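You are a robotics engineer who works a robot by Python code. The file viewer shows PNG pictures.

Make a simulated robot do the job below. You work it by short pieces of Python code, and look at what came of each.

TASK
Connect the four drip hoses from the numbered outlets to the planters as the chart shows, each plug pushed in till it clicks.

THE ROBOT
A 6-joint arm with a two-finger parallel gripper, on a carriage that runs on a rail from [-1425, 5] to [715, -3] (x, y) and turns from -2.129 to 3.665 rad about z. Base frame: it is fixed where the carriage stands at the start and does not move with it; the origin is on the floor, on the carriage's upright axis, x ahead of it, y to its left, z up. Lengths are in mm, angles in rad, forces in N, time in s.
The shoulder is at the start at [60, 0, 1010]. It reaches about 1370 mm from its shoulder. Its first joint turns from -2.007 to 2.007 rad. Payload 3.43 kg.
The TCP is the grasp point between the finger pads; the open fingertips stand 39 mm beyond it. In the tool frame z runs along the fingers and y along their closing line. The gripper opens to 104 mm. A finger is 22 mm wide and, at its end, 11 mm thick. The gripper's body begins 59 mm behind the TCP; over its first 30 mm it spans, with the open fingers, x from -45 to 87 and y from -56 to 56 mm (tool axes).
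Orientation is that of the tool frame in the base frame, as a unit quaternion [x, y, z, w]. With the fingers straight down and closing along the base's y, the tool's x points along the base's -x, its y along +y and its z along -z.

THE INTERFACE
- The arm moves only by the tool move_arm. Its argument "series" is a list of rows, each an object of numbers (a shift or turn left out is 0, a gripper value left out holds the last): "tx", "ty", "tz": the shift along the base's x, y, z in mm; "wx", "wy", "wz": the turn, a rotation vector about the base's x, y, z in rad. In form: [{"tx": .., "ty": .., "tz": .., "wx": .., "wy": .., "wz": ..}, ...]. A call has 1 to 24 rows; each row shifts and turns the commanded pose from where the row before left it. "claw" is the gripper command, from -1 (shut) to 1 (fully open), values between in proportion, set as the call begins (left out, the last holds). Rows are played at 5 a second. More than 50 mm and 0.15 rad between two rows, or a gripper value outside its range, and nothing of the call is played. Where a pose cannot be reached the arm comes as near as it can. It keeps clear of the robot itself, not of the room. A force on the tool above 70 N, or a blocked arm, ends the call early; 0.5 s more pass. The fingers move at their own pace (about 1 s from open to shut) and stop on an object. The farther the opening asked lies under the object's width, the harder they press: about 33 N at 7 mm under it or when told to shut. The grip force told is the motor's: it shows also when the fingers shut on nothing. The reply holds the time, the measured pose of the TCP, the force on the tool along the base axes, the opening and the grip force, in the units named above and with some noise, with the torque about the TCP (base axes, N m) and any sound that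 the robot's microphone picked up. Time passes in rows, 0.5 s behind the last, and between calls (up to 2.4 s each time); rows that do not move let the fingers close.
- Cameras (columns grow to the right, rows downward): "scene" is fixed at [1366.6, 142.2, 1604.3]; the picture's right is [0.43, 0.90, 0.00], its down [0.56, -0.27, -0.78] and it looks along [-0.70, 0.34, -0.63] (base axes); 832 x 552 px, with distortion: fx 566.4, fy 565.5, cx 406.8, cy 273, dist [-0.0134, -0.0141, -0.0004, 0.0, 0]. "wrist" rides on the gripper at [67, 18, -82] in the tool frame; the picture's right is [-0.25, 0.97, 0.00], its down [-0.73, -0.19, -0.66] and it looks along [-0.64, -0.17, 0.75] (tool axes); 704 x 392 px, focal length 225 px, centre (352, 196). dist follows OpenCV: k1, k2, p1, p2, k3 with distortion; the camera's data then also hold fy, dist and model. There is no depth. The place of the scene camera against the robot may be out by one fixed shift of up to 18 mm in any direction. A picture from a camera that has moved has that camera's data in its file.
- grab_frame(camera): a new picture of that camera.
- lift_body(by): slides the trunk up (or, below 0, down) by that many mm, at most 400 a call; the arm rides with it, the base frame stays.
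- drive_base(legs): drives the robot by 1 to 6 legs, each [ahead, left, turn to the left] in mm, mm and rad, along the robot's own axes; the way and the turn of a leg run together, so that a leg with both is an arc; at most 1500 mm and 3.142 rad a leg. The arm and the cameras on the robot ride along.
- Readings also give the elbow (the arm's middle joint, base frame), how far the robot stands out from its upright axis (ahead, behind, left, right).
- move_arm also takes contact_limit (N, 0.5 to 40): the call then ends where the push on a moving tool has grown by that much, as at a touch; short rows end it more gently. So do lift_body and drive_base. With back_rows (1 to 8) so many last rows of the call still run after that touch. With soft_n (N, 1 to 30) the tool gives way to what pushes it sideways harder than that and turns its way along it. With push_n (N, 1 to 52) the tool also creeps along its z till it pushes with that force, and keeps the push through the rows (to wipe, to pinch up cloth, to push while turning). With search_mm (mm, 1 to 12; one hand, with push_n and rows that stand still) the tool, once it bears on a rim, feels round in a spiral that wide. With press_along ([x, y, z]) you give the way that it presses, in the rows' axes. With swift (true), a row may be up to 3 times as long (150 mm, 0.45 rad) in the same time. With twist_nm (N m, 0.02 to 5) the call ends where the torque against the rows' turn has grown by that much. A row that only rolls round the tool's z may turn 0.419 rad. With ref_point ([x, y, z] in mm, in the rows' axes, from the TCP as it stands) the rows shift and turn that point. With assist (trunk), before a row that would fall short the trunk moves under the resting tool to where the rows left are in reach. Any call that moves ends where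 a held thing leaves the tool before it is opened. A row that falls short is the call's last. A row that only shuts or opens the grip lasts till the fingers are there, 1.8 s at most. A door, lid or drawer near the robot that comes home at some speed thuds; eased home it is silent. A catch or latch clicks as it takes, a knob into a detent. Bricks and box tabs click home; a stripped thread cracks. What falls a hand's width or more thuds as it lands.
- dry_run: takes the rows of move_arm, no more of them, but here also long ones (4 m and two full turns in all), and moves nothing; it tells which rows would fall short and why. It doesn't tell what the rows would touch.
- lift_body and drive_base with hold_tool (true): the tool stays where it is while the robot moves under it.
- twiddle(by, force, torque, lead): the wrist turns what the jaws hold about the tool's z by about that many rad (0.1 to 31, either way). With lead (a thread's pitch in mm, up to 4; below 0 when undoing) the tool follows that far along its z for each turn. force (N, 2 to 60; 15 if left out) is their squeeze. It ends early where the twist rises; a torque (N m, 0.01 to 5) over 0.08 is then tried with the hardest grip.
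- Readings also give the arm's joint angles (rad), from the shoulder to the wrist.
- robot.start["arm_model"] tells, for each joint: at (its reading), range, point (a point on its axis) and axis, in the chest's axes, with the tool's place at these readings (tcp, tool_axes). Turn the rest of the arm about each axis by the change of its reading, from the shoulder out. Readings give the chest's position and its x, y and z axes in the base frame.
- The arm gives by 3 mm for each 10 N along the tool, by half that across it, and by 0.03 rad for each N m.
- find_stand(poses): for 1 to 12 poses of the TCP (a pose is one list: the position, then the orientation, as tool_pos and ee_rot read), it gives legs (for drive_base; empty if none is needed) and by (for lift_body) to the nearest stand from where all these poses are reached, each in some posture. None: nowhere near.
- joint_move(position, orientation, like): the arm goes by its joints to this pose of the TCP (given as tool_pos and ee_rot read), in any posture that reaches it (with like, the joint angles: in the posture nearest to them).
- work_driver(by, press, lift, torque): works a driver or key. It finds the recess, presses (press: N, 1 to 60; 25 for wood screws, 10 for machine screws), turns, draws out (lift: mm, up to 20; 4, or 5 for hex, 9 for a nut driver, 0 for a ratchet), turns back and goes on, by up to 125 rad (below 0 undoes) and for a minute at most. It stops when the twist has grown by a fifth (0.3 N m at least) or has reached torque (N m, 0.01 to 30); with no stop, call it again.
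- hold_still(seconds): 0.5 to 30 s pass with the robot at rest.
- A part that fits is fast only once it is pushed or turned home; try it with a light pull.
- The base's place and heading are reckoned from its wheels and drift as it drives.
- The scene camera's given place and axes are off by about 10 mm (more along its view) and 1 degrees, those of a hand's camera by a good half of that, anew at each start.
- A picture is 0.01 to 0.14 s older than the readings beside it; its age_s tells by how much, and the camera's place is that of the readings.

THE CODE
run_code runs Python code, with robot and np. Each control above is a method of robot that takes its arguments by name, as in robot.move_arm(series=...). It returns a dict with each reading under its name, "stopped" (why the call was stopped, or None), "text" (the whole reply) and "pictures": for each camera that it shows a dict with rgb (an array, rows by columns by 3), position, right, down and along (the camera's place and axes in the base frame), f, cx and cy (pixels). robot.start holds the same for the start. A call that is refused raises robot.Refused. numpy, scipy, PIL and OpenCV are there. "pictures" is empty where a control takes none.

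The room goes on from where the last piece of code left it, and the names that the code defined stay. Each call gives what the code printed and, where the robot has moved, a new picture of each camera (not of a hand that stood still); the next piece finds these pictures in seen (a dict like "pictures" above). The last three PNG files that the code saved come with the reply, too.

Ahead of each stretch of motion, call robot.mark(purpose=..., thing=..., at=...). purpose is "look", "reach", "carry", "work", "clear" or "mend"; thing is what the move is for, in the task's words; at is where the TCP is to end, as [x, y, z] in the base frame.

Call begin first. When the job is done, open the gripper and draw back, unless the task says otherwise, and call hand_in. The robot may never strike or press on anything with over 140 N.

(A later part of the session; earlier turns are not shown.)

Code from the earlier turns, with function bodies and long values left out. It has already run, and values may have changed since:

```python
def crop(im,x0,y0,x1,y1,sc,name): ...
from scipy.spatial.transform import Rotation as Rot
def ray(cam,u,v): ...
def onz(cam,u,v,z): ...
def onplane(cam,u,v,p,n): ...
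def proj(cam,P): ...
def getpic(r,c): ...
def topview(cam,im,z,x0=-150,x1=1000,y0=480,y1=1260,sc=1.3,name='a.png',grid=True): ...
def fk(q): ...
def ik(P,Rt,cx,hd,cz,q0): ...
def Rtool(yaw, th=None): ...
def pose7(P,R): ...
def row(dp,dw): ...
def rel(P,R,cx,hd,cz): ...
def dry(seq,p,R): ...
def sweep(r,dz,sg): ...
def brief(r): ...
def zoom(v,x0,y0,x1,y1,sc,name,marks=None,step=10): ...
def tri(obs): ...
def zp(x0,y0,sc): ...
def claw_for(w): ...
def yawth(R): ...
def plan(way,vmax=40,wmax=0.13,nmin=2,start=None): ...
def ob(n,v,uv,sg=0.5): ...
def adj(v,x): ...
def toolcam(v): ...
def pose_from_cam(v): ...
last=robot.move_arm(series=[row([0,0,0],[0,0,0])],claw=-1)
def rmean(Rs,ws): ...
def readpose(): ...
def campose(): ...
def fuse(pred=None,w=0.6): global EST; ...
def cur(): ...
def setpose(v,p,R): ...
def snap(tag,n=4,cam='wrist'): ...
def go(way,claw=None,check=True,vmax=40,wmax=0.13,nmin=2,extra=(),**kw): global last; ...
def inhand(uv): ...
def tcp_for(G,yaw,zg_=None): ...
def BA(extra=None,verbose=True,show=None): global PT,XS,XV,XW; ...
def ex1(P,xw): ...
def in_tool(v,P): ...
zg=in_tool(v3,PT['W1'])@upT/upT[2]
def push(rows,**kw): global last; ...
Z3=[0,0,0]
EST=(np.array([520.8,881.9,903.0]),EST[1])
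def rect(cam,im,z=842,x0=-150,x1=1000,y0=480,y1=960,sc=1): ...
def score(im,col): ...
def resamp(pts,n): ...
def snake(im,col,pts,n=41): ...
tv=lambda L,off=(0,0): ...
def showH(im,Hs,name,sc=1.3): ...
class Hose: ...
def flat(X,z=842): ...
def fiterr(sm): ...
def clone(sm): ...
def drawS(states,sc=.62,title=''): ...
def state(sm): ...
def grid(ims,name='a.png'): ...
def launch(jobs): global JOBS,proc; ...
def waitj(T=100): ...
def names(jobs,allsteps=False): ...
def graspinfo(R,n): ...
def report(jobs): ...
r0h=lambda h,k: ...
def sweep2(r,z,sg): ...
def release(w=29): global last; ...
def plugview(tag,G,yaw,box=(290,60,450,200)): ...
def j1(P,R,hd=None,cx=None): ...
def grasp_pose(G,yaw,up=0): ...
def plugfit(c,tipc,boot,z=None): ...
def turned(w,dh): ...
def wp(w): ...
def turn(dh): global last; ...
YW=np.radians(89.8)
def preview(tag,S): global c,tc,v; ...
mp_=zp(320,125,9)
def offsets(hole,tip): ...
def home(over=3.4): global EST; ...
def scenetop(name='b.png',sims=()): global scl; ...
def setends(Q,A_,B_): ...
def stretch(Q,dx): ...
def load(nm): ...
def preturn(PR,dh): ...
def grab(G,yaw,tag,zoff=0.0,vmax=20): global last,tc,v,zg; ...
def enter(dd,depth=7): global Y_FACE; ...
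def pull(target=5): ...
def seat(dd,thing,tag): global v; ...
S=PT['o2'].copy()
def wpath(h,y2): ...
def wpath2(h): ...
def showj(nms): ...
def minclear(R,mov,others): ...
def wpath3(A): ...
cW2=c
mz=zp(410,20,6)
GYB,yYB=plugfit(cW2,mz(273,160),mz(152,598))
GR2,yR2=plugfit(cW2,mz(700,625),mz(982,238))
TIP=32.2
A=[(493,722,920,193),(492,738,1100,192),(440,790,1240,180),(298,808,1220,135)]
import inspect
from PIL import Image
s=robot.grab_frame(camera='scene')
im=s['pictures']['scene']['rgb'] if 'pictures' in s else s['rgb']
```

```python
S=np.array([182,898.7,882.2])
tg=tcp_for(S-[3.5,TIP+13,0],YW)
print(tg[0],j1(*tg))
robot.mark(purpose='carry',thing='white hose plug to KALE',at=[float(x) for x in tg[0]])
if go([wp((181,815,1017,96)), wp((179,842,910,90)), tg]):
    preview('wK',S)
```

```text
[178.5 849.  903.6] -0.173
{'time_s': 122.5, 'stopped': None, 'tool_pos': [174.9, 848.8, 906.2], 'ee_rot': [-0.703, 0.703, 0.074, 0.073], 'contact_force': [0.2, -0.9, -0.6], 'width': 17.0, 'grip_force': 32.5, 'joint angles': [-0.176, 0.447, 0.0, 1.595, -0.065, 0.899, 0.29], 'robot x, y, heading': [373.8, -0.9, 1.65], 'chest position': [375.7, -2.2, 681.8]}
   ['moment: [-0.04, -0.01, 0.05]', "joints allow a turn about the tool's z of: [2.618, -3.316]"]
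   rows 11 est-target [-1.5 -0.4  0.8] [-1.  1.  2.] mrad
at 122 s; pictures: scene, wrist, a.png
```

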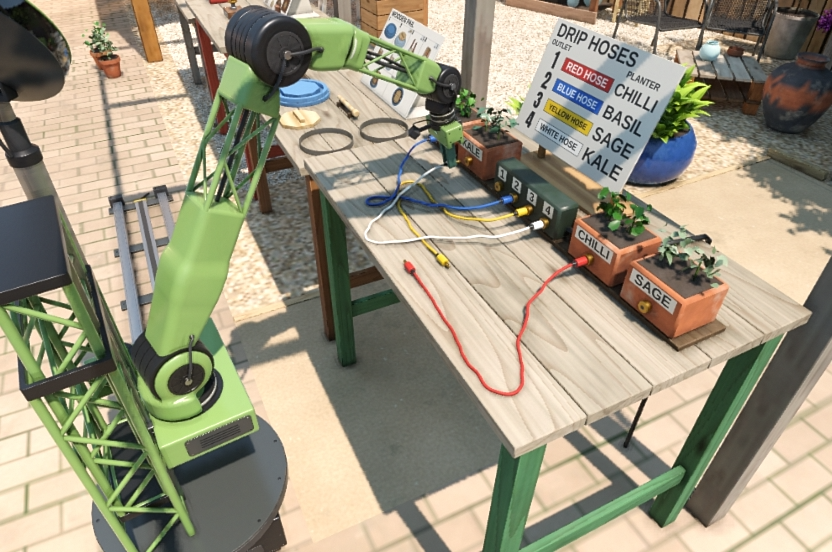

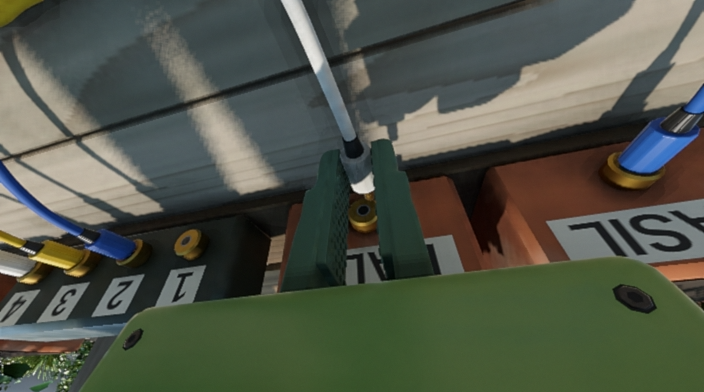

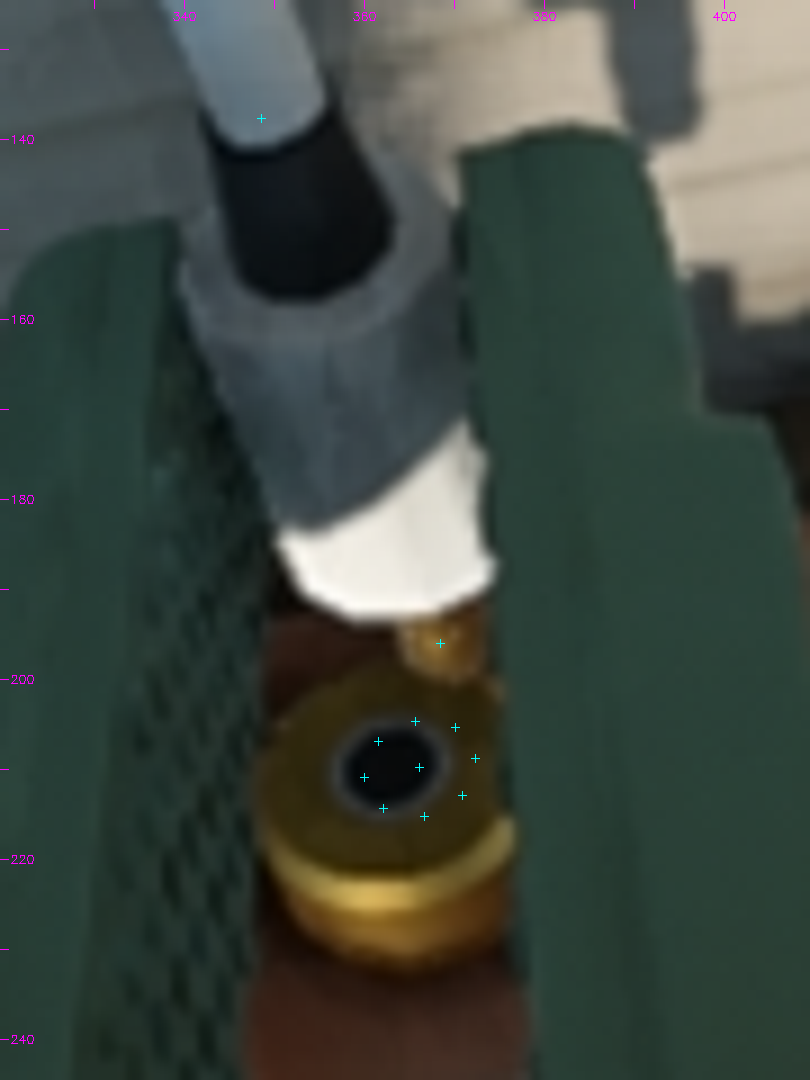

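```python
print(mp_(391,767),mp_(443,643))
dd=offsets(mp_(391,767),mp_(443,643)); print(cur()[0], last['tool_pos'])
```

```text
(362.94444444444446, 209.72222222222223) (368.72222222222223, 195.94444444444446)
hole [184.1 897.9 882.2] tip centre [176.8 882.1 883. ] shift [ 7.3 12.6 -0.8]
[177.  848.5 904.4] [174.9, 848.8, 906.2]
at 122 s; pictures: none, as the robot has not moved
```

```python
dd=dd+[0,0,0.4]
ok=seat(dd,'white hose plug into KALE','wK2');print(ok)
```

```text
{'time_s': 124.2, 'stopped': None, 'tool_pos': [185.2, 865.4, 903.5], 'ee_rot': [0.704, -0.703, -0.074, -0.071], 'contact_force': [-3.3, -7.1, 1.8], 'width': 16.8, 'grip_force': 33.0, 'joint angles': [-0.159, 0.468, 0.0, 1.562, -0.054, 0.913, 0.264], 'robot x, y, heading': [373.7, -0.9, 1.65], 'chest position': [375.5, -2.3, 681.7]}
   ['moment: [-0.09, 0.06, 0.09]', "joints allow a turn about the tool's z of: [2.618, -3.142]"]
   est [184.8 867.  904. ] moved [ 7.8 18.5 -0.4]
False
at 124 s; pictures: scene, wrist, a.png
```

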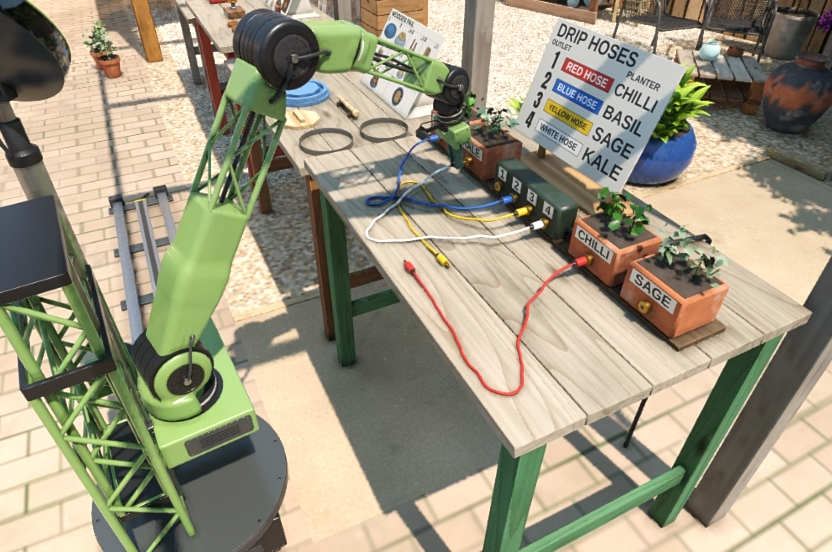

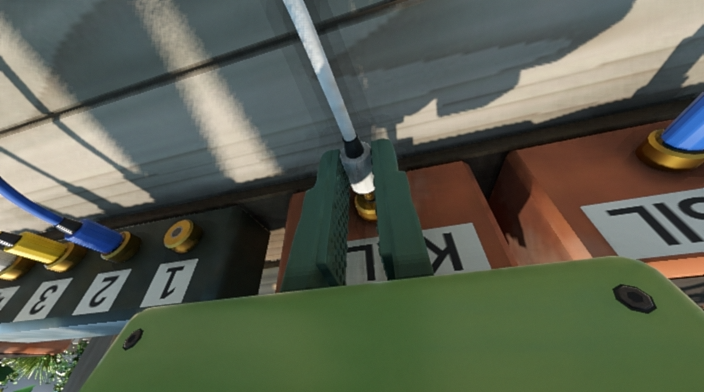

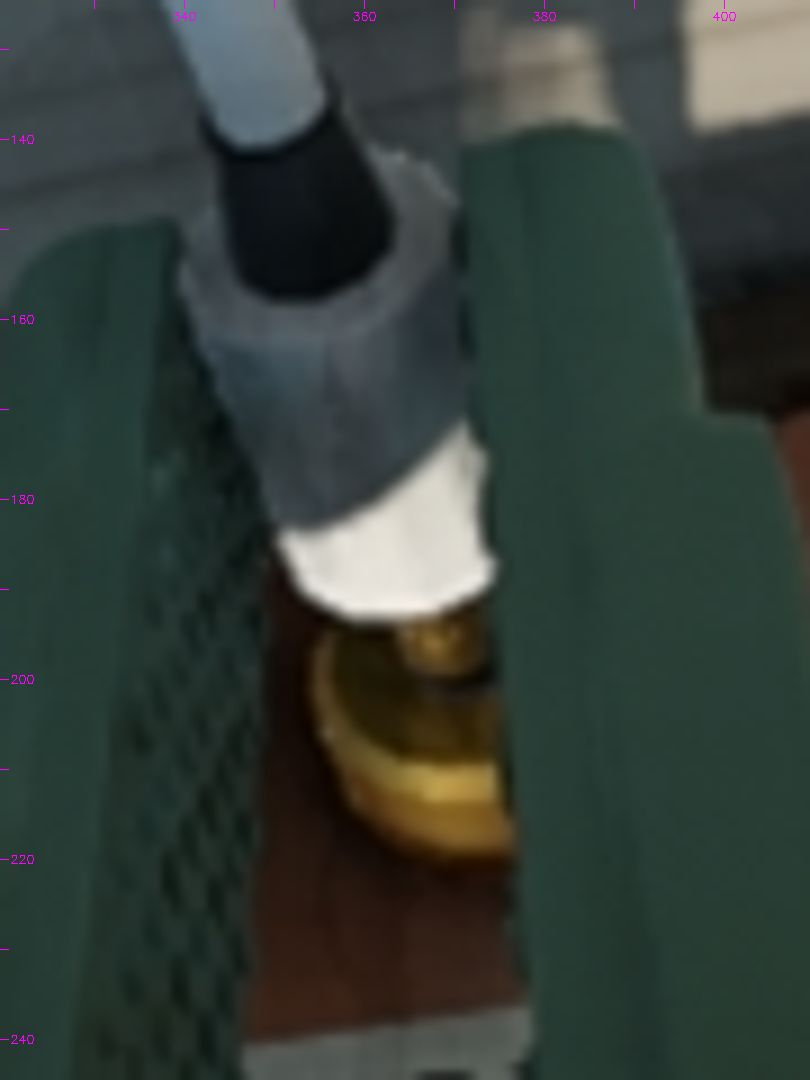

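```python
push([row([-1.2,0.2,0.6],Z3)]+[row([0,1.3,0],Z3)]*2,contact_limit=11)
f=np.array(last['contact_force'])
if not last['stopped'] and np.abs(f).max()<7:
    ok=home(3.2)
    print('ok',ok)
    if ok: pull()
v=snap('wK3');zoom(v,320,125,410,245,9,'a.png');
```

```text
{'time_s': 125.3, 'stopped': None, 'tool_pos': [183.3, 871.2, 903.5], 'ee_rot': [-0.703, 0.704, 0.075, 0.073], 'contact_force': [-4.5, -2.8, -0.1], 'width': 16.8, 'grip_force': 33.1, 'joint angles': [-0.159, 0.475, 0.0, 1.55, -0.058, 0.915, 0.271], 'robot x, y, heading': [373.7, -0.9, 1.65], 'chest position': [375.6, -2.1, 681.7]}
   ['moment: [-0.07, 0.06, 0.14]', "joints allow a turn about the tool's z of: [2.618, -3.142]"]
   est [183.4 870.  904.4] moved [-1.4  3.   0.4]
{'time_s': 126.8, 'stopped': None, 'tool_pos': [183.2, 878.8, 904.6], 'ee_rot': [-0.702, 0.705, 0.071, 0.071], 'contact_force': [-1.2, -17.3, -2.2], 'width': 16.8, 'grip_force': 33.1, 'joint angles': [-0.157, 0.489, 0.0, 1.522, -0.056, 0.935, 0.269], 'robot x, y, heading': [373.8, -0.9, 1.65], 'chest position': [375.6, -2.4, 681.7]}
   ['moment: [-0.3, 0.03, 0.05]', "joints allow a turn about the tool's z of: [2.618, -3.142]", 'heard: snap']
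   est [182.8 880.2 904.4] moved [-0.6 10.2  0. ]
ok True
{'time_s': 127.7, 'stopped': None, 'tool_pos': [183.2, 878.4, 904.1], 'ee_rot': [-0.701, 0.704, 0.078, 0.076], 'contact_force': [-3.2, 5.9, 1.9], 'width': 16.8, 'grip_force': 33.0, 'joint angles': [-0.159, 0.483, 0.0, 1.534, -0.061, 0.913, 0.272], 'robot x, y, heading': [373.7, -0.9, 1.65], 'chest position': [375.6, -2.1, 681.7]}
   ['mean force: [-2.94, 5.47, 1.79]', 'moment: [0.16, 0.04, 0.06]', "joints allow a turn about the tool's z of: [2.618, -3.142]"]
   est [182.6 877.1 904.3] moved [ 0.  -4.1 -0.1]
at 128 s; pictures: scene, wrist, a.png
```

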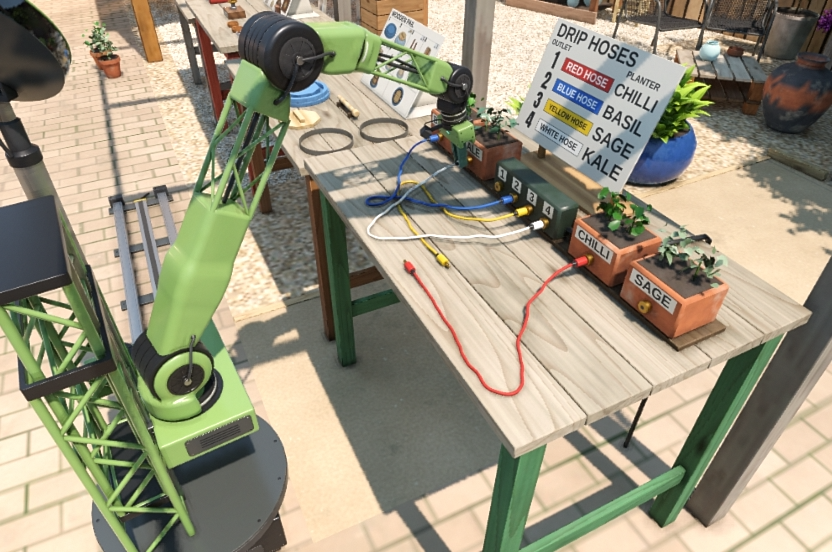

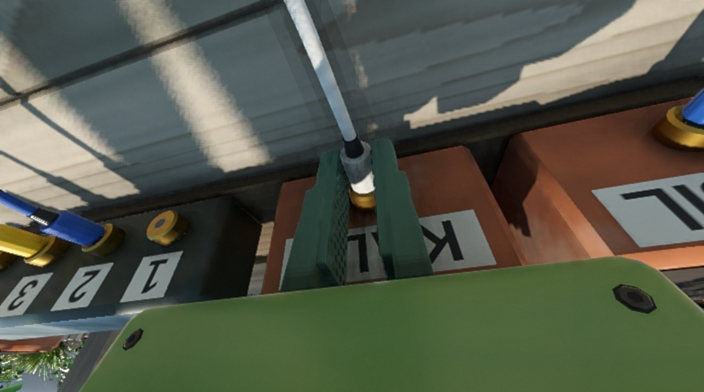

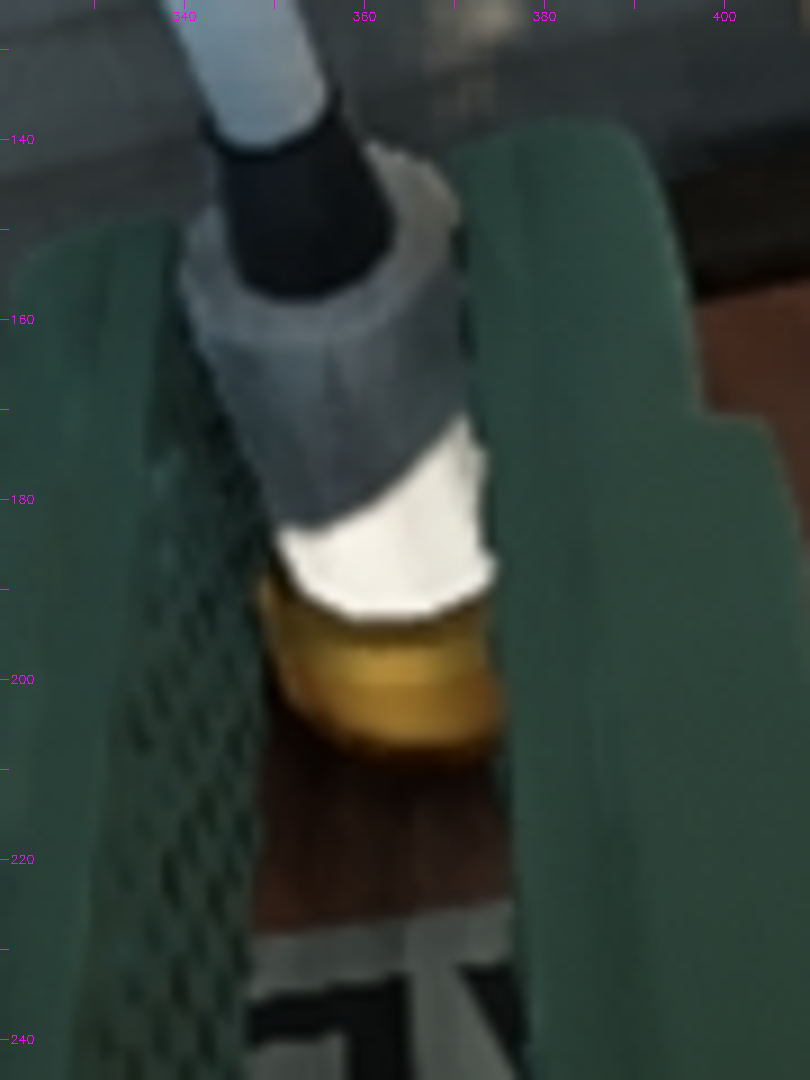

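```python
scenetop()
print(GR2,np.degrees(yR2),GYB,np.degrees(yYB))
import os
print(sorted(os.listdir('sim'))[-60:])
```

```text
[496.5 575.9 846.4] 177.9518759783408 [499.  653.4 846.4] 1.3865370297536954
['W0_b1BASILs.pkl', 'W0_b1BASILs_b0o260.pkl', 'W0_b1BASILt.pkl', 'W0_b1BASILu.pkl', 'W0_b1BASILv.pkl', 'W0_b1BASILw.pkl', 'W0_b1BASILx.pkl', 'W0_b1BASILy.pkl', 'W1.pkl', 'W1_b0BASILa.pkl', 'W1_b0BASILp.pkl', 'W1_b0BASILq.pkl', 'W1_b0BASILr.pkl', 'W1_b0BASILs.pkl', 'W1_b1BASILs.pkl', 'W1_b1BASILs_b0o260.pkl', 'W1_b1BASILx.pkl', 'W1_b1BASILy.pkl', 'W2.pkl', 'W2_b0BASILa.pkl', 'W2_b1BASILs.pkl', 'W2_b1BASILs_b0o260.pkl', 'W2_b1BASILx.pkl', 'W2_b1BASILy.pkl', 'W3.pkl', 'W3_b0BASILa.pkl', 'W3_b1BASILs.pkl', 'W3_b1BASILs_b0o260.pkl', 'W3_b1BASILx.pkl', 'W3_b1BASILy.pkl', 'X.pkl', 'X_y0o3a.pkl', 'X_y0o3b.pkl', 'X_y0o3c.pkl', 'X_y0o3d.pkl', 'X_y0o3e.pkl', 'X_y0o3f.pkl', 'X_y0o3g.pkl', 'X_y0o3h.pkl', 'X_y0o3i.pkl', 'X_y0o3j.pkl', 'Y.pkl', 'Y_y0o3R.pkl', 'Y_y0o3a.pkl', 'Y_y0o3a_b0o2100.pkl', 'Y_y0o3a_b0o2100_w1KALE200.pkl', 'Y_y0o3a_b0o2100_w1KALE200_r1o1160.pkl', 'Y_y0o3a_b0o2100_w1KALE200_r1o1160_y1SAGE200.pkl', 'Y_y0o3h.pkl', 'Y_y0o3h2.pkl', 'Y_y0o3h_b0o2100.pkl', 'Y_y0o3h_b0o2100_w1KALE200.pkl', 'Y_y0o3h_b0o2100_w1KALE200_r1o1160.pkl', 'Y_y0o3h_b0o2100_w1KALE200_r1o1160_y1SAGE200.pkl', 'Y_y0o3k2.pkl', 'Y_y0o3l2.pkl', 'Y_y0o3m2.pkl', 'Z.pkl', 'Z_b0o2a.pkl', 'Z_b0o2b.pkl']
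at 128 s; pictures: b.png
```

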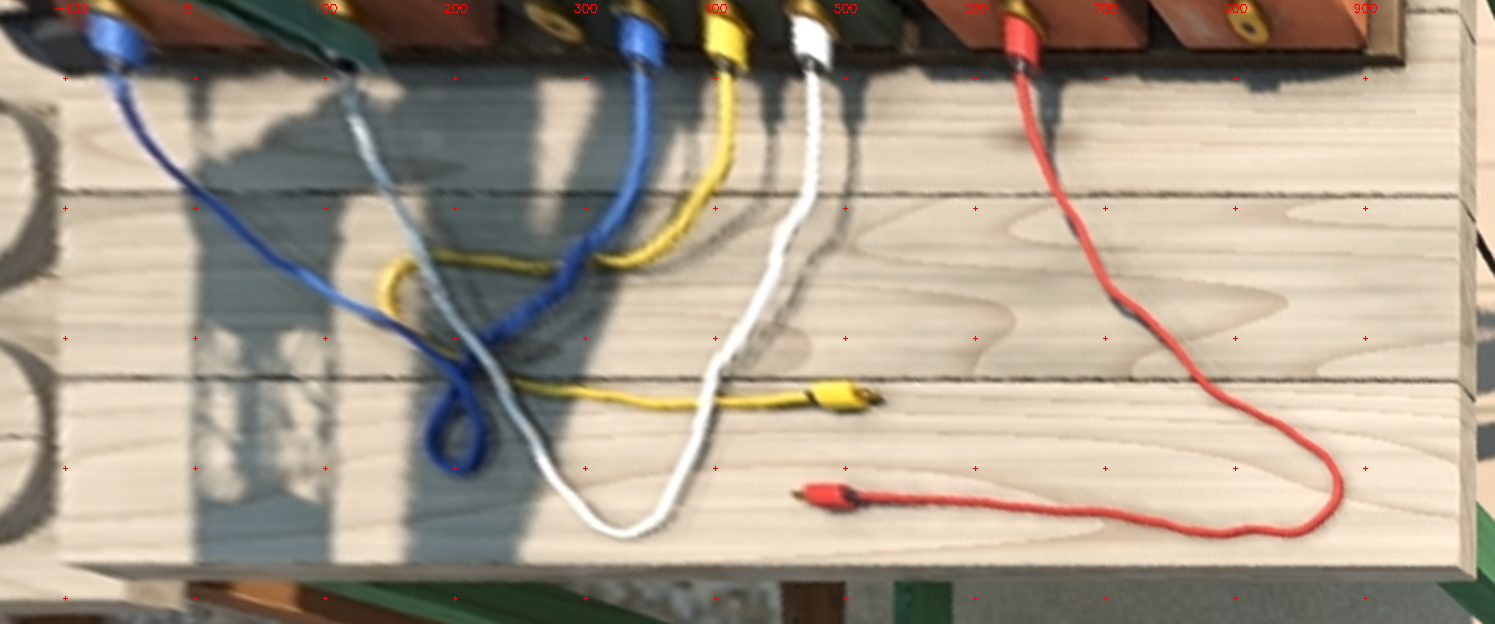

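```python
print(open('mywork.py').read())
print([n for n in sorted(os.listdir('sim')) if n.startswith('A3') or n.startswith('A0')])
showj(['A3_w1KALEr','A0_w1KALEr'])
```

```text
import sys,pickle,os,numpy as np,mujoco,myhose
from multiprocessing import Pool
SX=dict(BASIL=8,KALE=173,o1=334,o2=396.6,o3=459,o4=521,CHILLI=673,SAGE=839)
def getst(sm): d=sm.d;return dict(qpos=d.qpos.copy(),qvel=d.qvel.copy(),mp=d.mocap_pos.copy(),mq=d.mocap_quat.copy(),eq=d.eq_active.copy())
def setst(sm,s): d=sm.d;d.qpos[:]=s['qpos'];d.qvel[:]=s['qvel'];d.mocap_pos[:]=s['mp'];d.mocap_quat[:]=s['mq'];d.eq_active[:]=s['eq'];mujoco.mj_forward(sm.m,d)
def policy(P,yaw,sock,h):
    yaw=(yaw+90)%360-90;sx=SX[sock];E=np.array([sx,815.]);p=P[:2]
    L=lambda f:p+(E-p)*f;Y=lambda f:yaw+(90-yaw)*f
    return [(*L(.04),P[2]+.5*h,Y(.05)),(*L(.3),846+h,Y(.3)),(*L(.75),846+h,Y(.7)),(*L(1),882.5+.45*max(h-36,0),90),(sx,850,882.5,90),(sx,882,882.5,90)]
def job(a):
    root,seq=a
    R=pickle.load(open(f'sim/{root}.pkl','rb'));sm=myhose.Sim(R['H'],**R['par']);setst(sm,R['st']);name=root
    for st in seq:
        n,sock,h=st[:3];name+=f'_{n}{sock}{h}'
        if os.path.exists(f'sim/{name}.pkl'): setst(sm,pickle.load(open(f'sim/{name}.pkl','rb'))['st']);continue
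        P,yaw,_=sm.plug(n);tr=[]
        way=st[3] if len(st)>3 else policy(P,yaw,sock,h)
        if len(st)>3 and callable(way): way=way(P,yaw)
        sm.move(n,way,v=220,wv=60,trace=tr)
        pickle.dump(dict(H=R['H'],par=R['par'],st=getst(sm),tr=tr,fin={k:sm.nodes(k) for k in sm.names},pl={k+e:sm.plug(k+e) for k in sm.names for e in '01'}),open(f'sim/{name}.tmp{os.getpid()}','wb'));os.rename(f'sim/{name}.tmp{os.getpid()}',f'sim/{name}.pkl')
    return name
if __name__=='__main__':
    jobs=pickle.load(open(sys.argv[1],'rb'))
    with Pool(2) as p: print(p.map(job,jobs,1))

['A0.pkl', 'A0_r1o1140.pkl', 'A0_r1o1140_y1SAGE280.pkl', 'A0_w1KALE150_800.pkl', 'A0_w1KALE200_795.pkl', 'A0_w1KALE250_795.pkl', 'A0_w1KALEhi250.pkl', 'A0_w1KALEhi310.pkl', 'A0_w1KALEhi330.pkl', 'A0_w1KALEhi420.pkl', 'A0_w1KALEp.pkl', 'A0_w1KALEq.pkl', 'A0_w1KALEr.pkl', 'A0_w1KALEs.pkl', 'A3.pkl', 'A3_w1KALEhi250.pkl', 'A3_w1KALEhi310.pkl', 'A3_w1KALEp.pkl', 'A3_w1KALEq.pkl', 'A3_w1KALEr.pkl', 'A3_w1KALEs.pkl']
at 128 s; pictures: a.png
```

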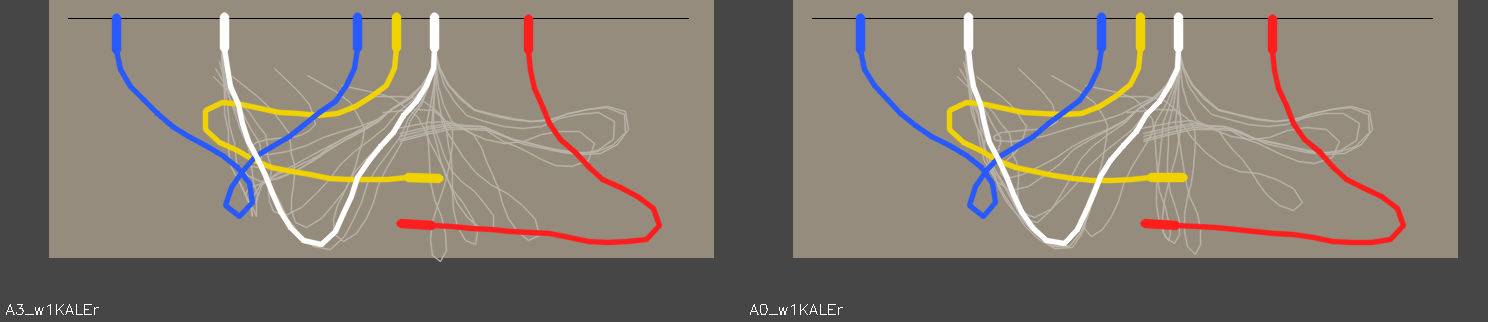

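```python
rA=[(492,580,900,176),(440,650,965,155),(365,760,965,115),(334,822,915,92),(334,850,882.5,90),(334,882,882.5,90)]
rB=[(492,580,890,176),(420,630,925,160),(350,740,935,118),(332,822,905,92),(334,850,882.5,90),(334,882,882.5,90)]
yA=[(515,652,890,2),(610,665,945,15),(760,735,965,55),(836,820,915,88),(839,850,882.5,90),(839,882,882.5,90)]
yB=[(515,652,900,2),(600,665,1020,15),(760,735,1040,55),(836,815,950,88),(839,850,882.5,90),(839,882,882.5,90)]
launch([('A3_w1KALEr',[('r1','o1','A',rA),('y1','SAGE','A',yA)]),('A3_w1KALEr',[('r1','o1','B',rB),('y1','SAGE','A',yA)]),
        ('A3_w1KALEr',[('y1','SAGE','A',yA),('r1','o1','A',rA)]),('A3_w1KALEr',[('r1','o1','A',rA),('y1','SAGE','B',yB)])])
if waitj(110): showj(names(JOBS,True))
```

```text
done ['A3_w1KALEr_r1o1A_y1SAGEA', 'A3_w1KALEr_r1o1B_y1SAGEA', 'A3_w1KALEr_y1SAGEA_r1o1A', 'A3_w1KALEr_r1o1A_y1SAGEB']
at 128 s; pictures: a.png
```

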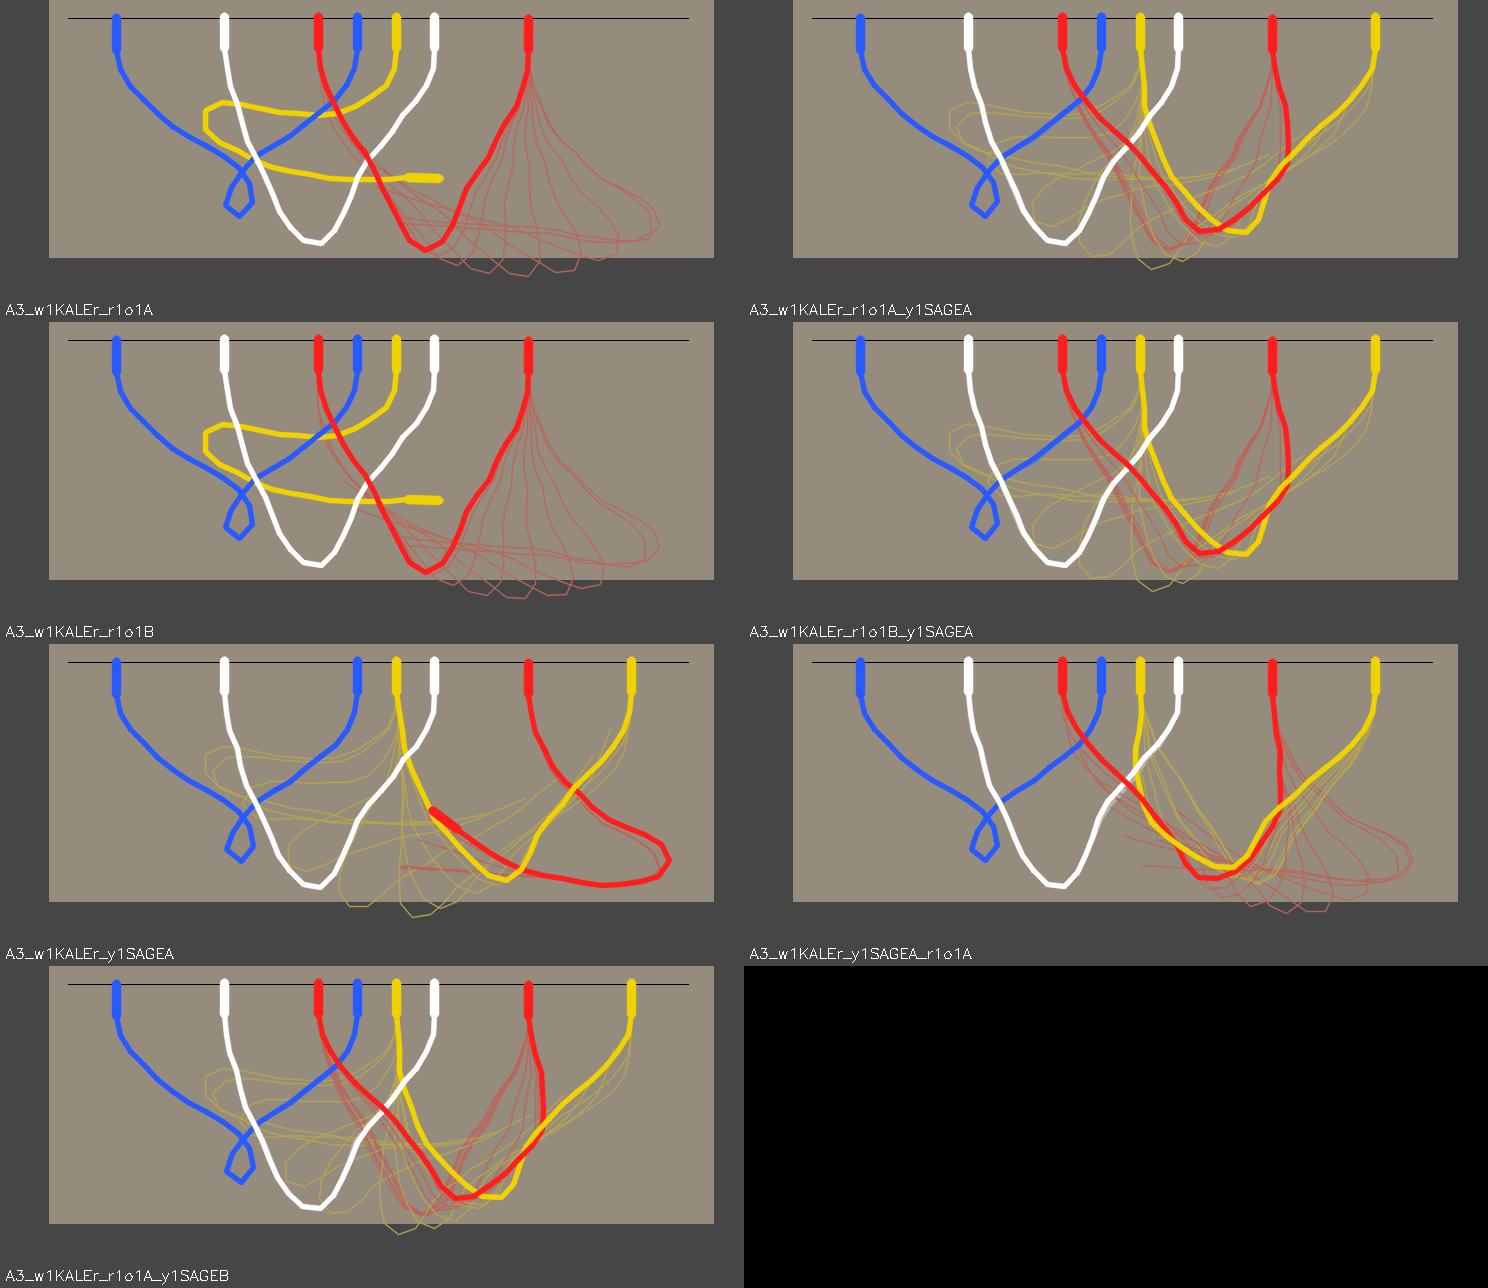

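```python
for hd in (1.42,1.44,1.455,1.47,1.49,1.51):
    print(hd,[j1(*x,hd=hd) for x in (grasp_pose(GR2,yR2,62),grasp_pose(GR2,yR2,0),wp(rA[1]),wp(rA[2]),tcp_for(PT['o1']-[3.5,45,0],YW),tcp_for(PT['o1']-[0,16,0],YW),grasp_pose(GYB,yYB,62))])
p,R=cur()
dh=1.47-1.65
hov=preturn(grasp_pose(GR2,yR2,62),dh);print(hov[0],np.degrees(np.arctan2(*(-hov[1][:2,0])[::-1])),j1(*hov))
mid=(np.array([260,740,985.]),Rtool(np.radians(130)))
way=[(p-R[:,2]*34,R),mid,hov]
print([j1(*w) for w in way])
rows=plan(way);print(len(rows),robot.dry_run(series=rows)['text'])
```

```text
1.42 [0.151, 0.151, 0.022, -0.149, -0.223, -0.216, -0.042]
1.44 [0.173, 0.173, 0.044, -0.127, -0.202, -0.195, -0.02]
1.455 [0.19, 0.19, 0.061, -0.111, -0.185, -0.178, -0.003]
1.47 [0.207, 0.207, 0.077, -0.095, -0.169, -0.162, 0.013]
1.49 [0.229, 0.229, 0.099, -0.073, -0.148, -0.141, 0.035]
1.51 [0.251, 0.251, 0.121, -0.051, -0.126, -0.119, 0.057]
[395.6 588.9 929.8] -171.73488370930437 0.207
[-0.16, -0.047, 0.207]
16 would fall short: row 16 (row 16: the arm would meet the robot's body; short by 4.0 mm and 0.017 rad; the last pose is in reach with the trunk moved by 250.0 mm; with assist the robot looks for a place from which the rows are in reach)
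at 128 s; pictures: scene, wrist
```

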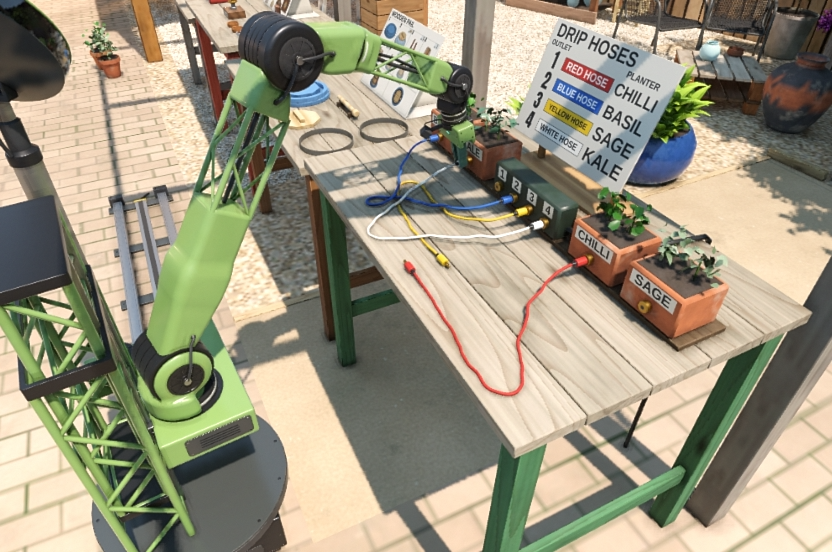

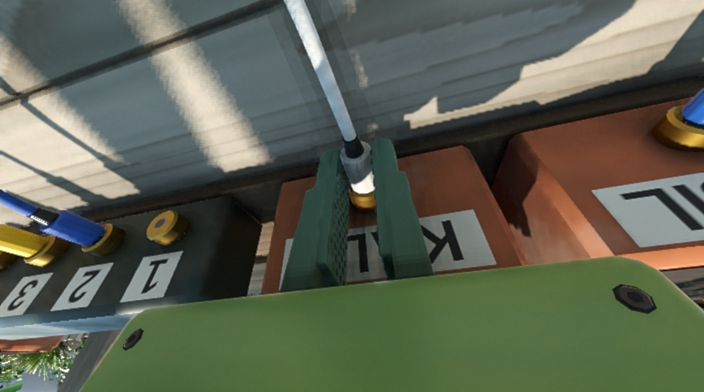

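```python
def dry(way):
    p,R=cur();rows=[]
    for P,Rr in way:
        rows.append(row(P-p,Rot.from_matrix(Rr@R.T).as_rotvec()));p,R=P,Rr
    return robot.dry_run(series=rows)['text'][:230]
for hd in (1.44,1.45,1.455,1.46):
    dh=hd-1.65
    w=[preturn(x,dh) for x in (grasp_pose(GR2,yR2,62),grasp_pose(GR2+[3,0,0],yR2,0),wp(rA[1]),wp(rA[2]),tcp_for(PT['o1']-[2,45,0],YW),tcp_for(PT['o1']-[2,14,0],YW))]
    print(hd,[j1(*x) for x in w],dry([mid]+w))
```

```text
1.44 [0.173, 0.179, 0.044, -0.127, -0.2, -0.197] every row is in reach
1.45 [0.184, 0.19, 0.055, -0.116, -0.189, -0.186] every row is in reach
1.455 [0.19, 0.195, 0.061, -0.111, -0.183, -0.181] every row is in reach
1.46 [0.195, 0.201, 0.066, -0.105, -0.178, -0.175] every row is in reach
at 128 s; pictures: scene, wrist
```

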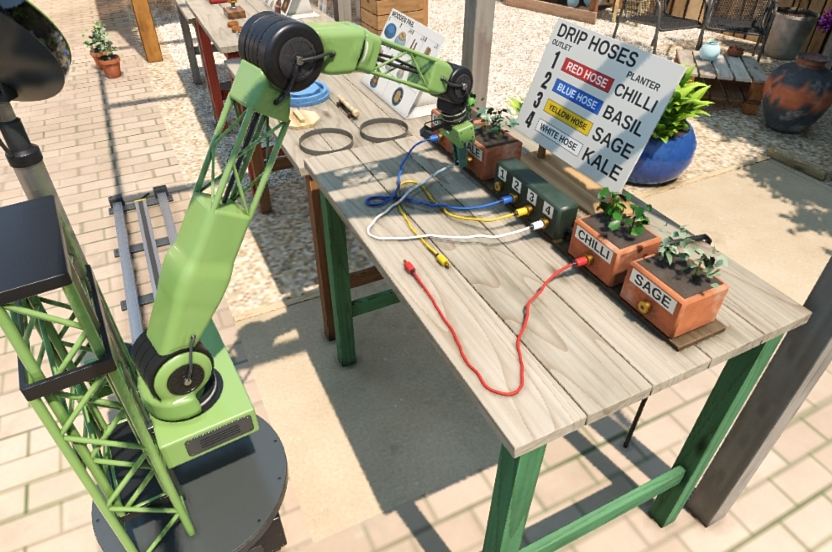

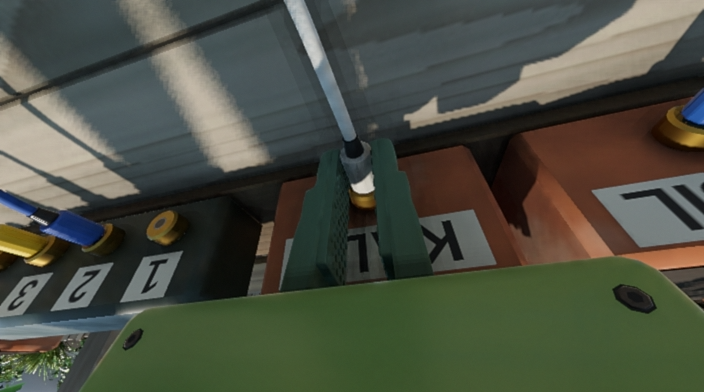

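```python
p,R=cur();dh=1.45-last['robot x, y, heading'][2]
hov=preturn(grasp_pose(GR2,yR2,62),dh)
way=[(p-R[:,2]*34,R),mid,hov]
rows=plan(way);t=robot.dry_run(series=rows)['text'];print(len(rows),t)
if 'every row' in t:
    robot.mark(purpose='clear',thing='white hose plug in KALE',at=[float(x) for x in way[0][0]])
    release(28)
    robot.mark(purpose='reach',thing='free plug of the red hose',at=[float(x) for x in grasp_pose(GR2,yR2,0)[0]])
    if go(way):
        turn(dh)
        v,c,m=plugview('r2',GR2,yR2,(290,30,450,170))
```

```text
16 every row is in reach
{'time_s': 128.7, 'stopped': None, 'tool_pos': [183.3, 878.4, 904.1], 'ee_rot': [-0.701, 0.704, 0.078, 0.076], 'contact_force': [0.1, -0.6, -0.2], 'width': 28.3, 'grip_force': 0.1, 'joint angles': [-0.159, 0.483, 0.0, 1.534, -0.061, 0.913, 0.271], 'robot x, y, heading': [373.8, -0.9, 1.65], 'chest position': [375.7, -2.1, 681.7]}
   ['mean force: [-0.45, 0.28, 0.21]', 'moment: [0.0, 0.02, 0.03]', "joints allow a turn about the tool's z of: [2.618, -3.142]"]
{'time_s': 132.4, 'stopped': None, 'tool_pos': [384.0, 588.8, 930.1], 'ee_rot': [0.991, 0.081, -0.102, 0.005], 'contact_force': [0.5, 0.2, 1.1], 'width': 28.3, 'grip_force': 0.1, 'joint angles': [0.183, 0.126, 0.0, 2.042, 0.23, 1.033, -1.963], 'robot x, y, heading': [373.7, -0.9, 1.65], 'chest position': [375.6, -2.1, 681.7]}
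   ['moment: [-0.01, -0.03, -0.02]', "joints allow a turn about the tool's z of: [4.887, -1.047]"]
   rows 16 est-target [-0.2 -0.  -0.2] [ 3. -2. -1.] mrad
{'time_s': 133.6, 'stopped': None, 'tool_pos': [501.7, 574.6, 929.3], 'ee_rot': [0.995, -0.02, -0.101, -0.005], 'contact_force': [0.7, -0.2, -1.1], 'width': 28.3, 'grip_force': 0.0, 'joint angles': [0.185, 0.126, 0.0, 2.042, 0.229, 1.035, -1.962], 'robot x, y, heading': [370.4, -4.2, 1.445], 'chest position': [375.6, -2.1, 681.7]}
   ['moment: [-0.01, 0.0, 0.02]']
at 134 s; pictures: scene, wrist, a.png
```

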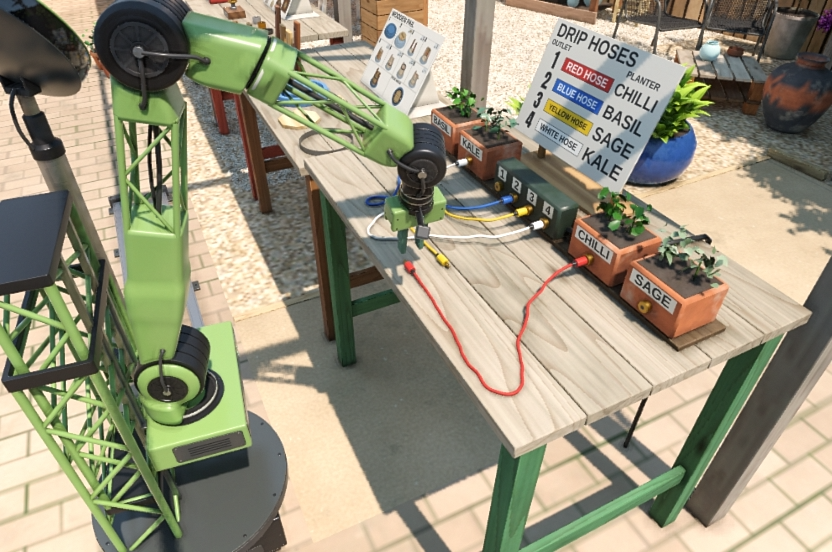

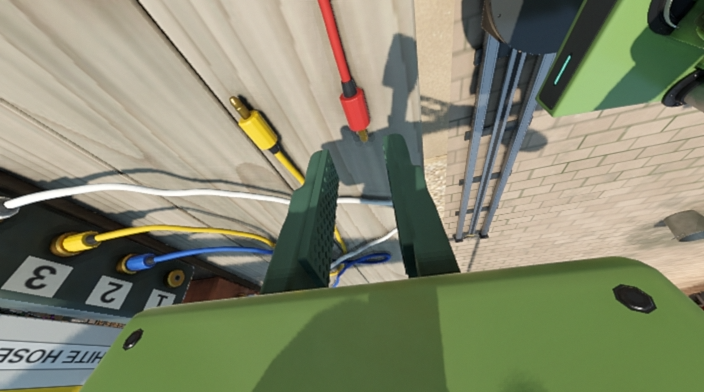

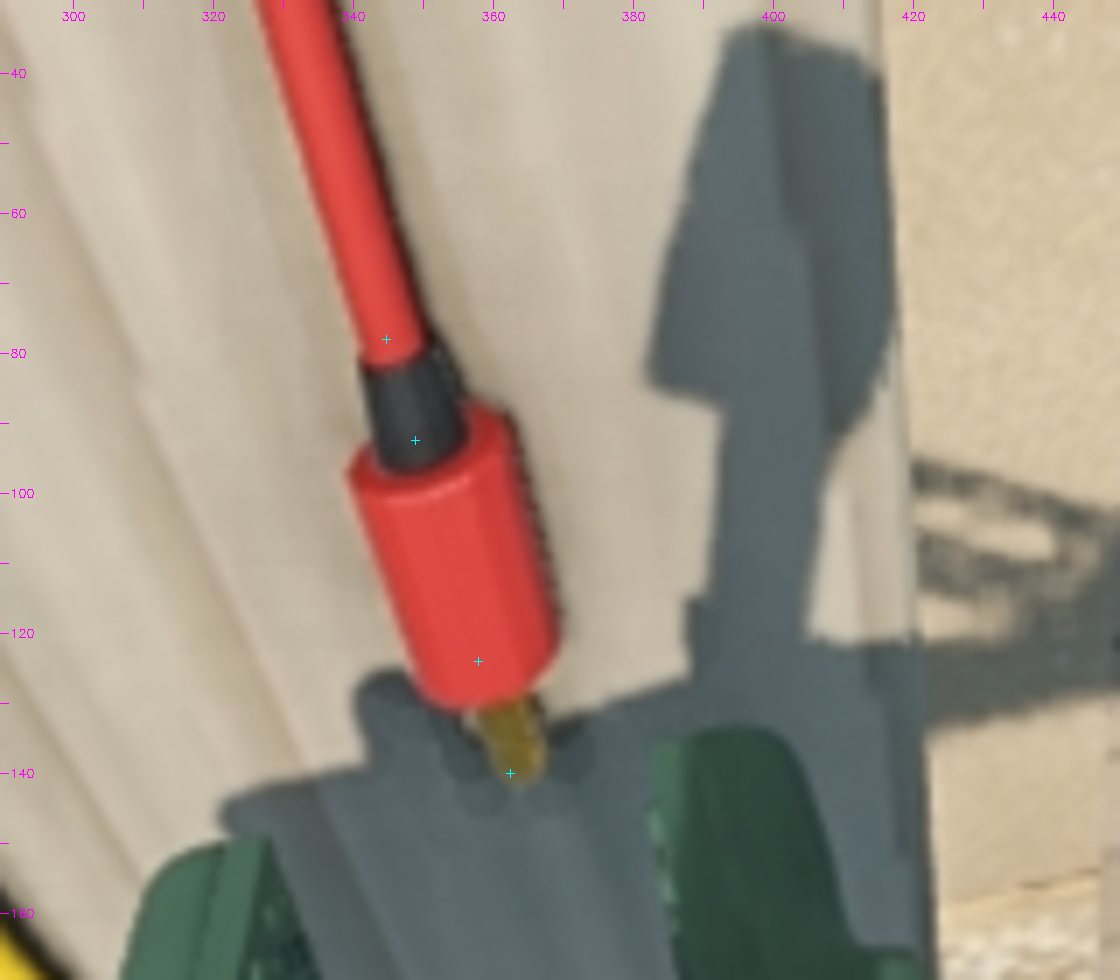

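```python
G,yaw=plugfit(c,m(518,757),m(393,343))
print(j1(*grasp_pose(G,yaw,0)))
grab(G,yaw,'r2g')
```

```text
plug G [495.5 575.1 846.4] yaw 178.9 L 49.5
0.177
{'time_s': 135.0, 'stopped': None, 'tool_pos': [500.6, 577.1, 867.8], 'ee_rot': [0.994, -0.009, -0.106, -0.001], 'contact_force': [0.0, -0.2, -0.7], 'width': 28.3, 'grip_force': 0.0, 'joint angles': [0.183, 0.182, 0.0, 2.124, 0.26, 0.913, -2.026], 'robot x, y, heading': [370.5, -4.2, 1.445], 'chest position': [375.7, -2.1, 681.7]}
   ['moment: [0.0, 0.0, 0.01]', "joints allow a turn about the tool's z of: [4.887, -0.873]"]
   rows 5 est-target [ 0.4  0.7 -0.2] [1. 1. 1.] mrad
TCP z 867.6369968769807
{'time_s': 135.7, 'stopped': None, 'tool_pos': [500.6, 577.1, 867.8], 'ee_rot': [0.994, -0.009, -0.106, -0.001], 'contact_force': [-0.4, 0.2, 0.2], 'width': 16.6, 'grip_force': 32.2, 'joint angles': [0.185, 0.182, 0.0, 2.124, 0.26, 0.913, -2.028], 'robot x, y, heading': [370.5, -4.2, 1.445], 'chest position': [375.7, -2.1, 681.7]}
   ['mean force: [-0.06, 0.06, 0.09]', 'moment: [0.02, 0.01, 0.01]', "joints allow a turn about the tool's z of: [4.887, -0.873]"]
zg 21.68804008278827
at 136 s; pictures: scene, wrist, a.png
```

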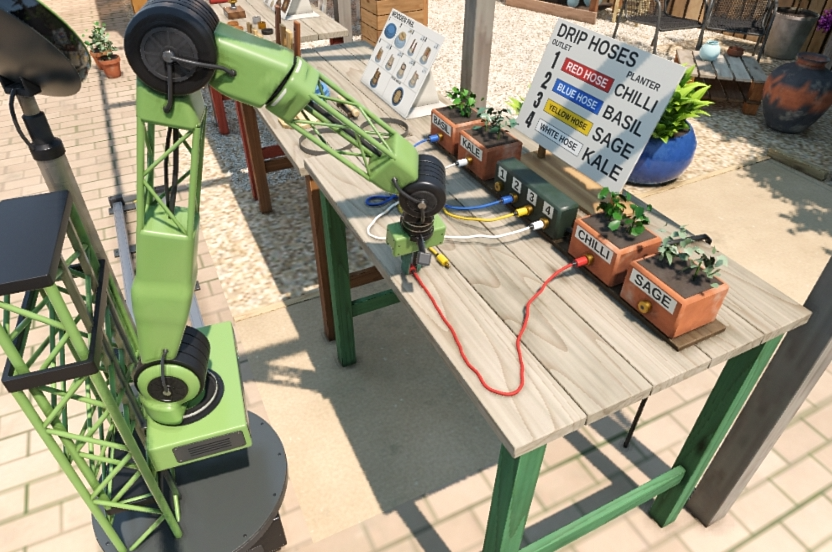

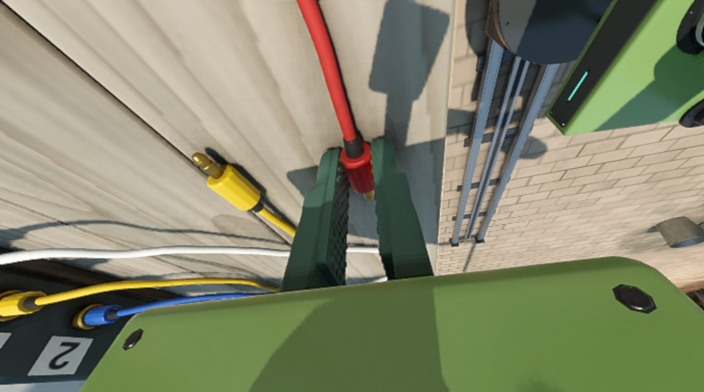

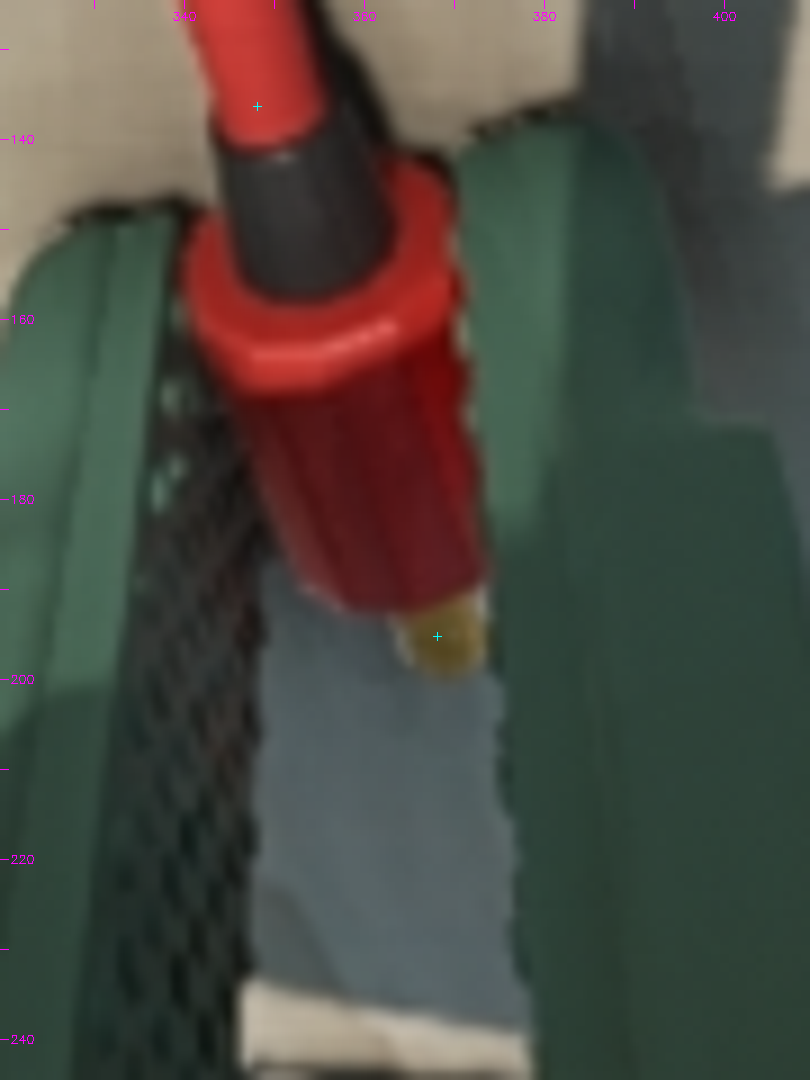

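```python
q,w=inhand(mp_(443,642));print(q,w);TIP=w[1]+3.1;print(TIP)
S=PT['o1'].copy()
tg=tcp_for(S-[2.0,TIP+13,0],YW)
way=[wp(rA[0]),wp(rA[1]),wp(rA[2]),wp((334,824,915,92)),tg]
print([j1(*x) for x in way], dry(way+[tcp_for(S-[3,TIP-18,0],YW)]))
robot.mark(purpose='carry',thing='red hose plug to outlet 1',at=[float(x) for x in tg[0]])
if go(way):
    preview('rO',S)
```

```text
[-28.1   0.3  27.7] [-0.3 28.8 -0. ]
31.866933831611195
[0.169, 0.049, -0.122, -0.192, -0.194] every row is in reach
{'time_s': 139.2, 'stopped': None, 'tool_pos': [332.6, 849.0, 902.9], 'ee_rot': [-0.703, 0.704, 0.074, 0.072], 'contact_force': [0.6, -0.1, 0.4], 'width': 16.6, 'grip_force': 32.7, 'joint angles': [-0.19, 0.419, 0.0, 1.651, -0.017, 0.866, 0.079], 'robot x, y, heading': [370.5, -4.2, 1.445], 'chest position': [375.7, -2.2, 681.8]}
   ['moment: [0.03, 0.0, 0.04]', "joints allow a turn about the tool's z of: [2.793, -2.967]"]
   rows 15 est-target [-0.2 -0.1 -0.2] [-2.  1.  1.] mrad
at 139 s; pictures: scene, wrist, a.png
```

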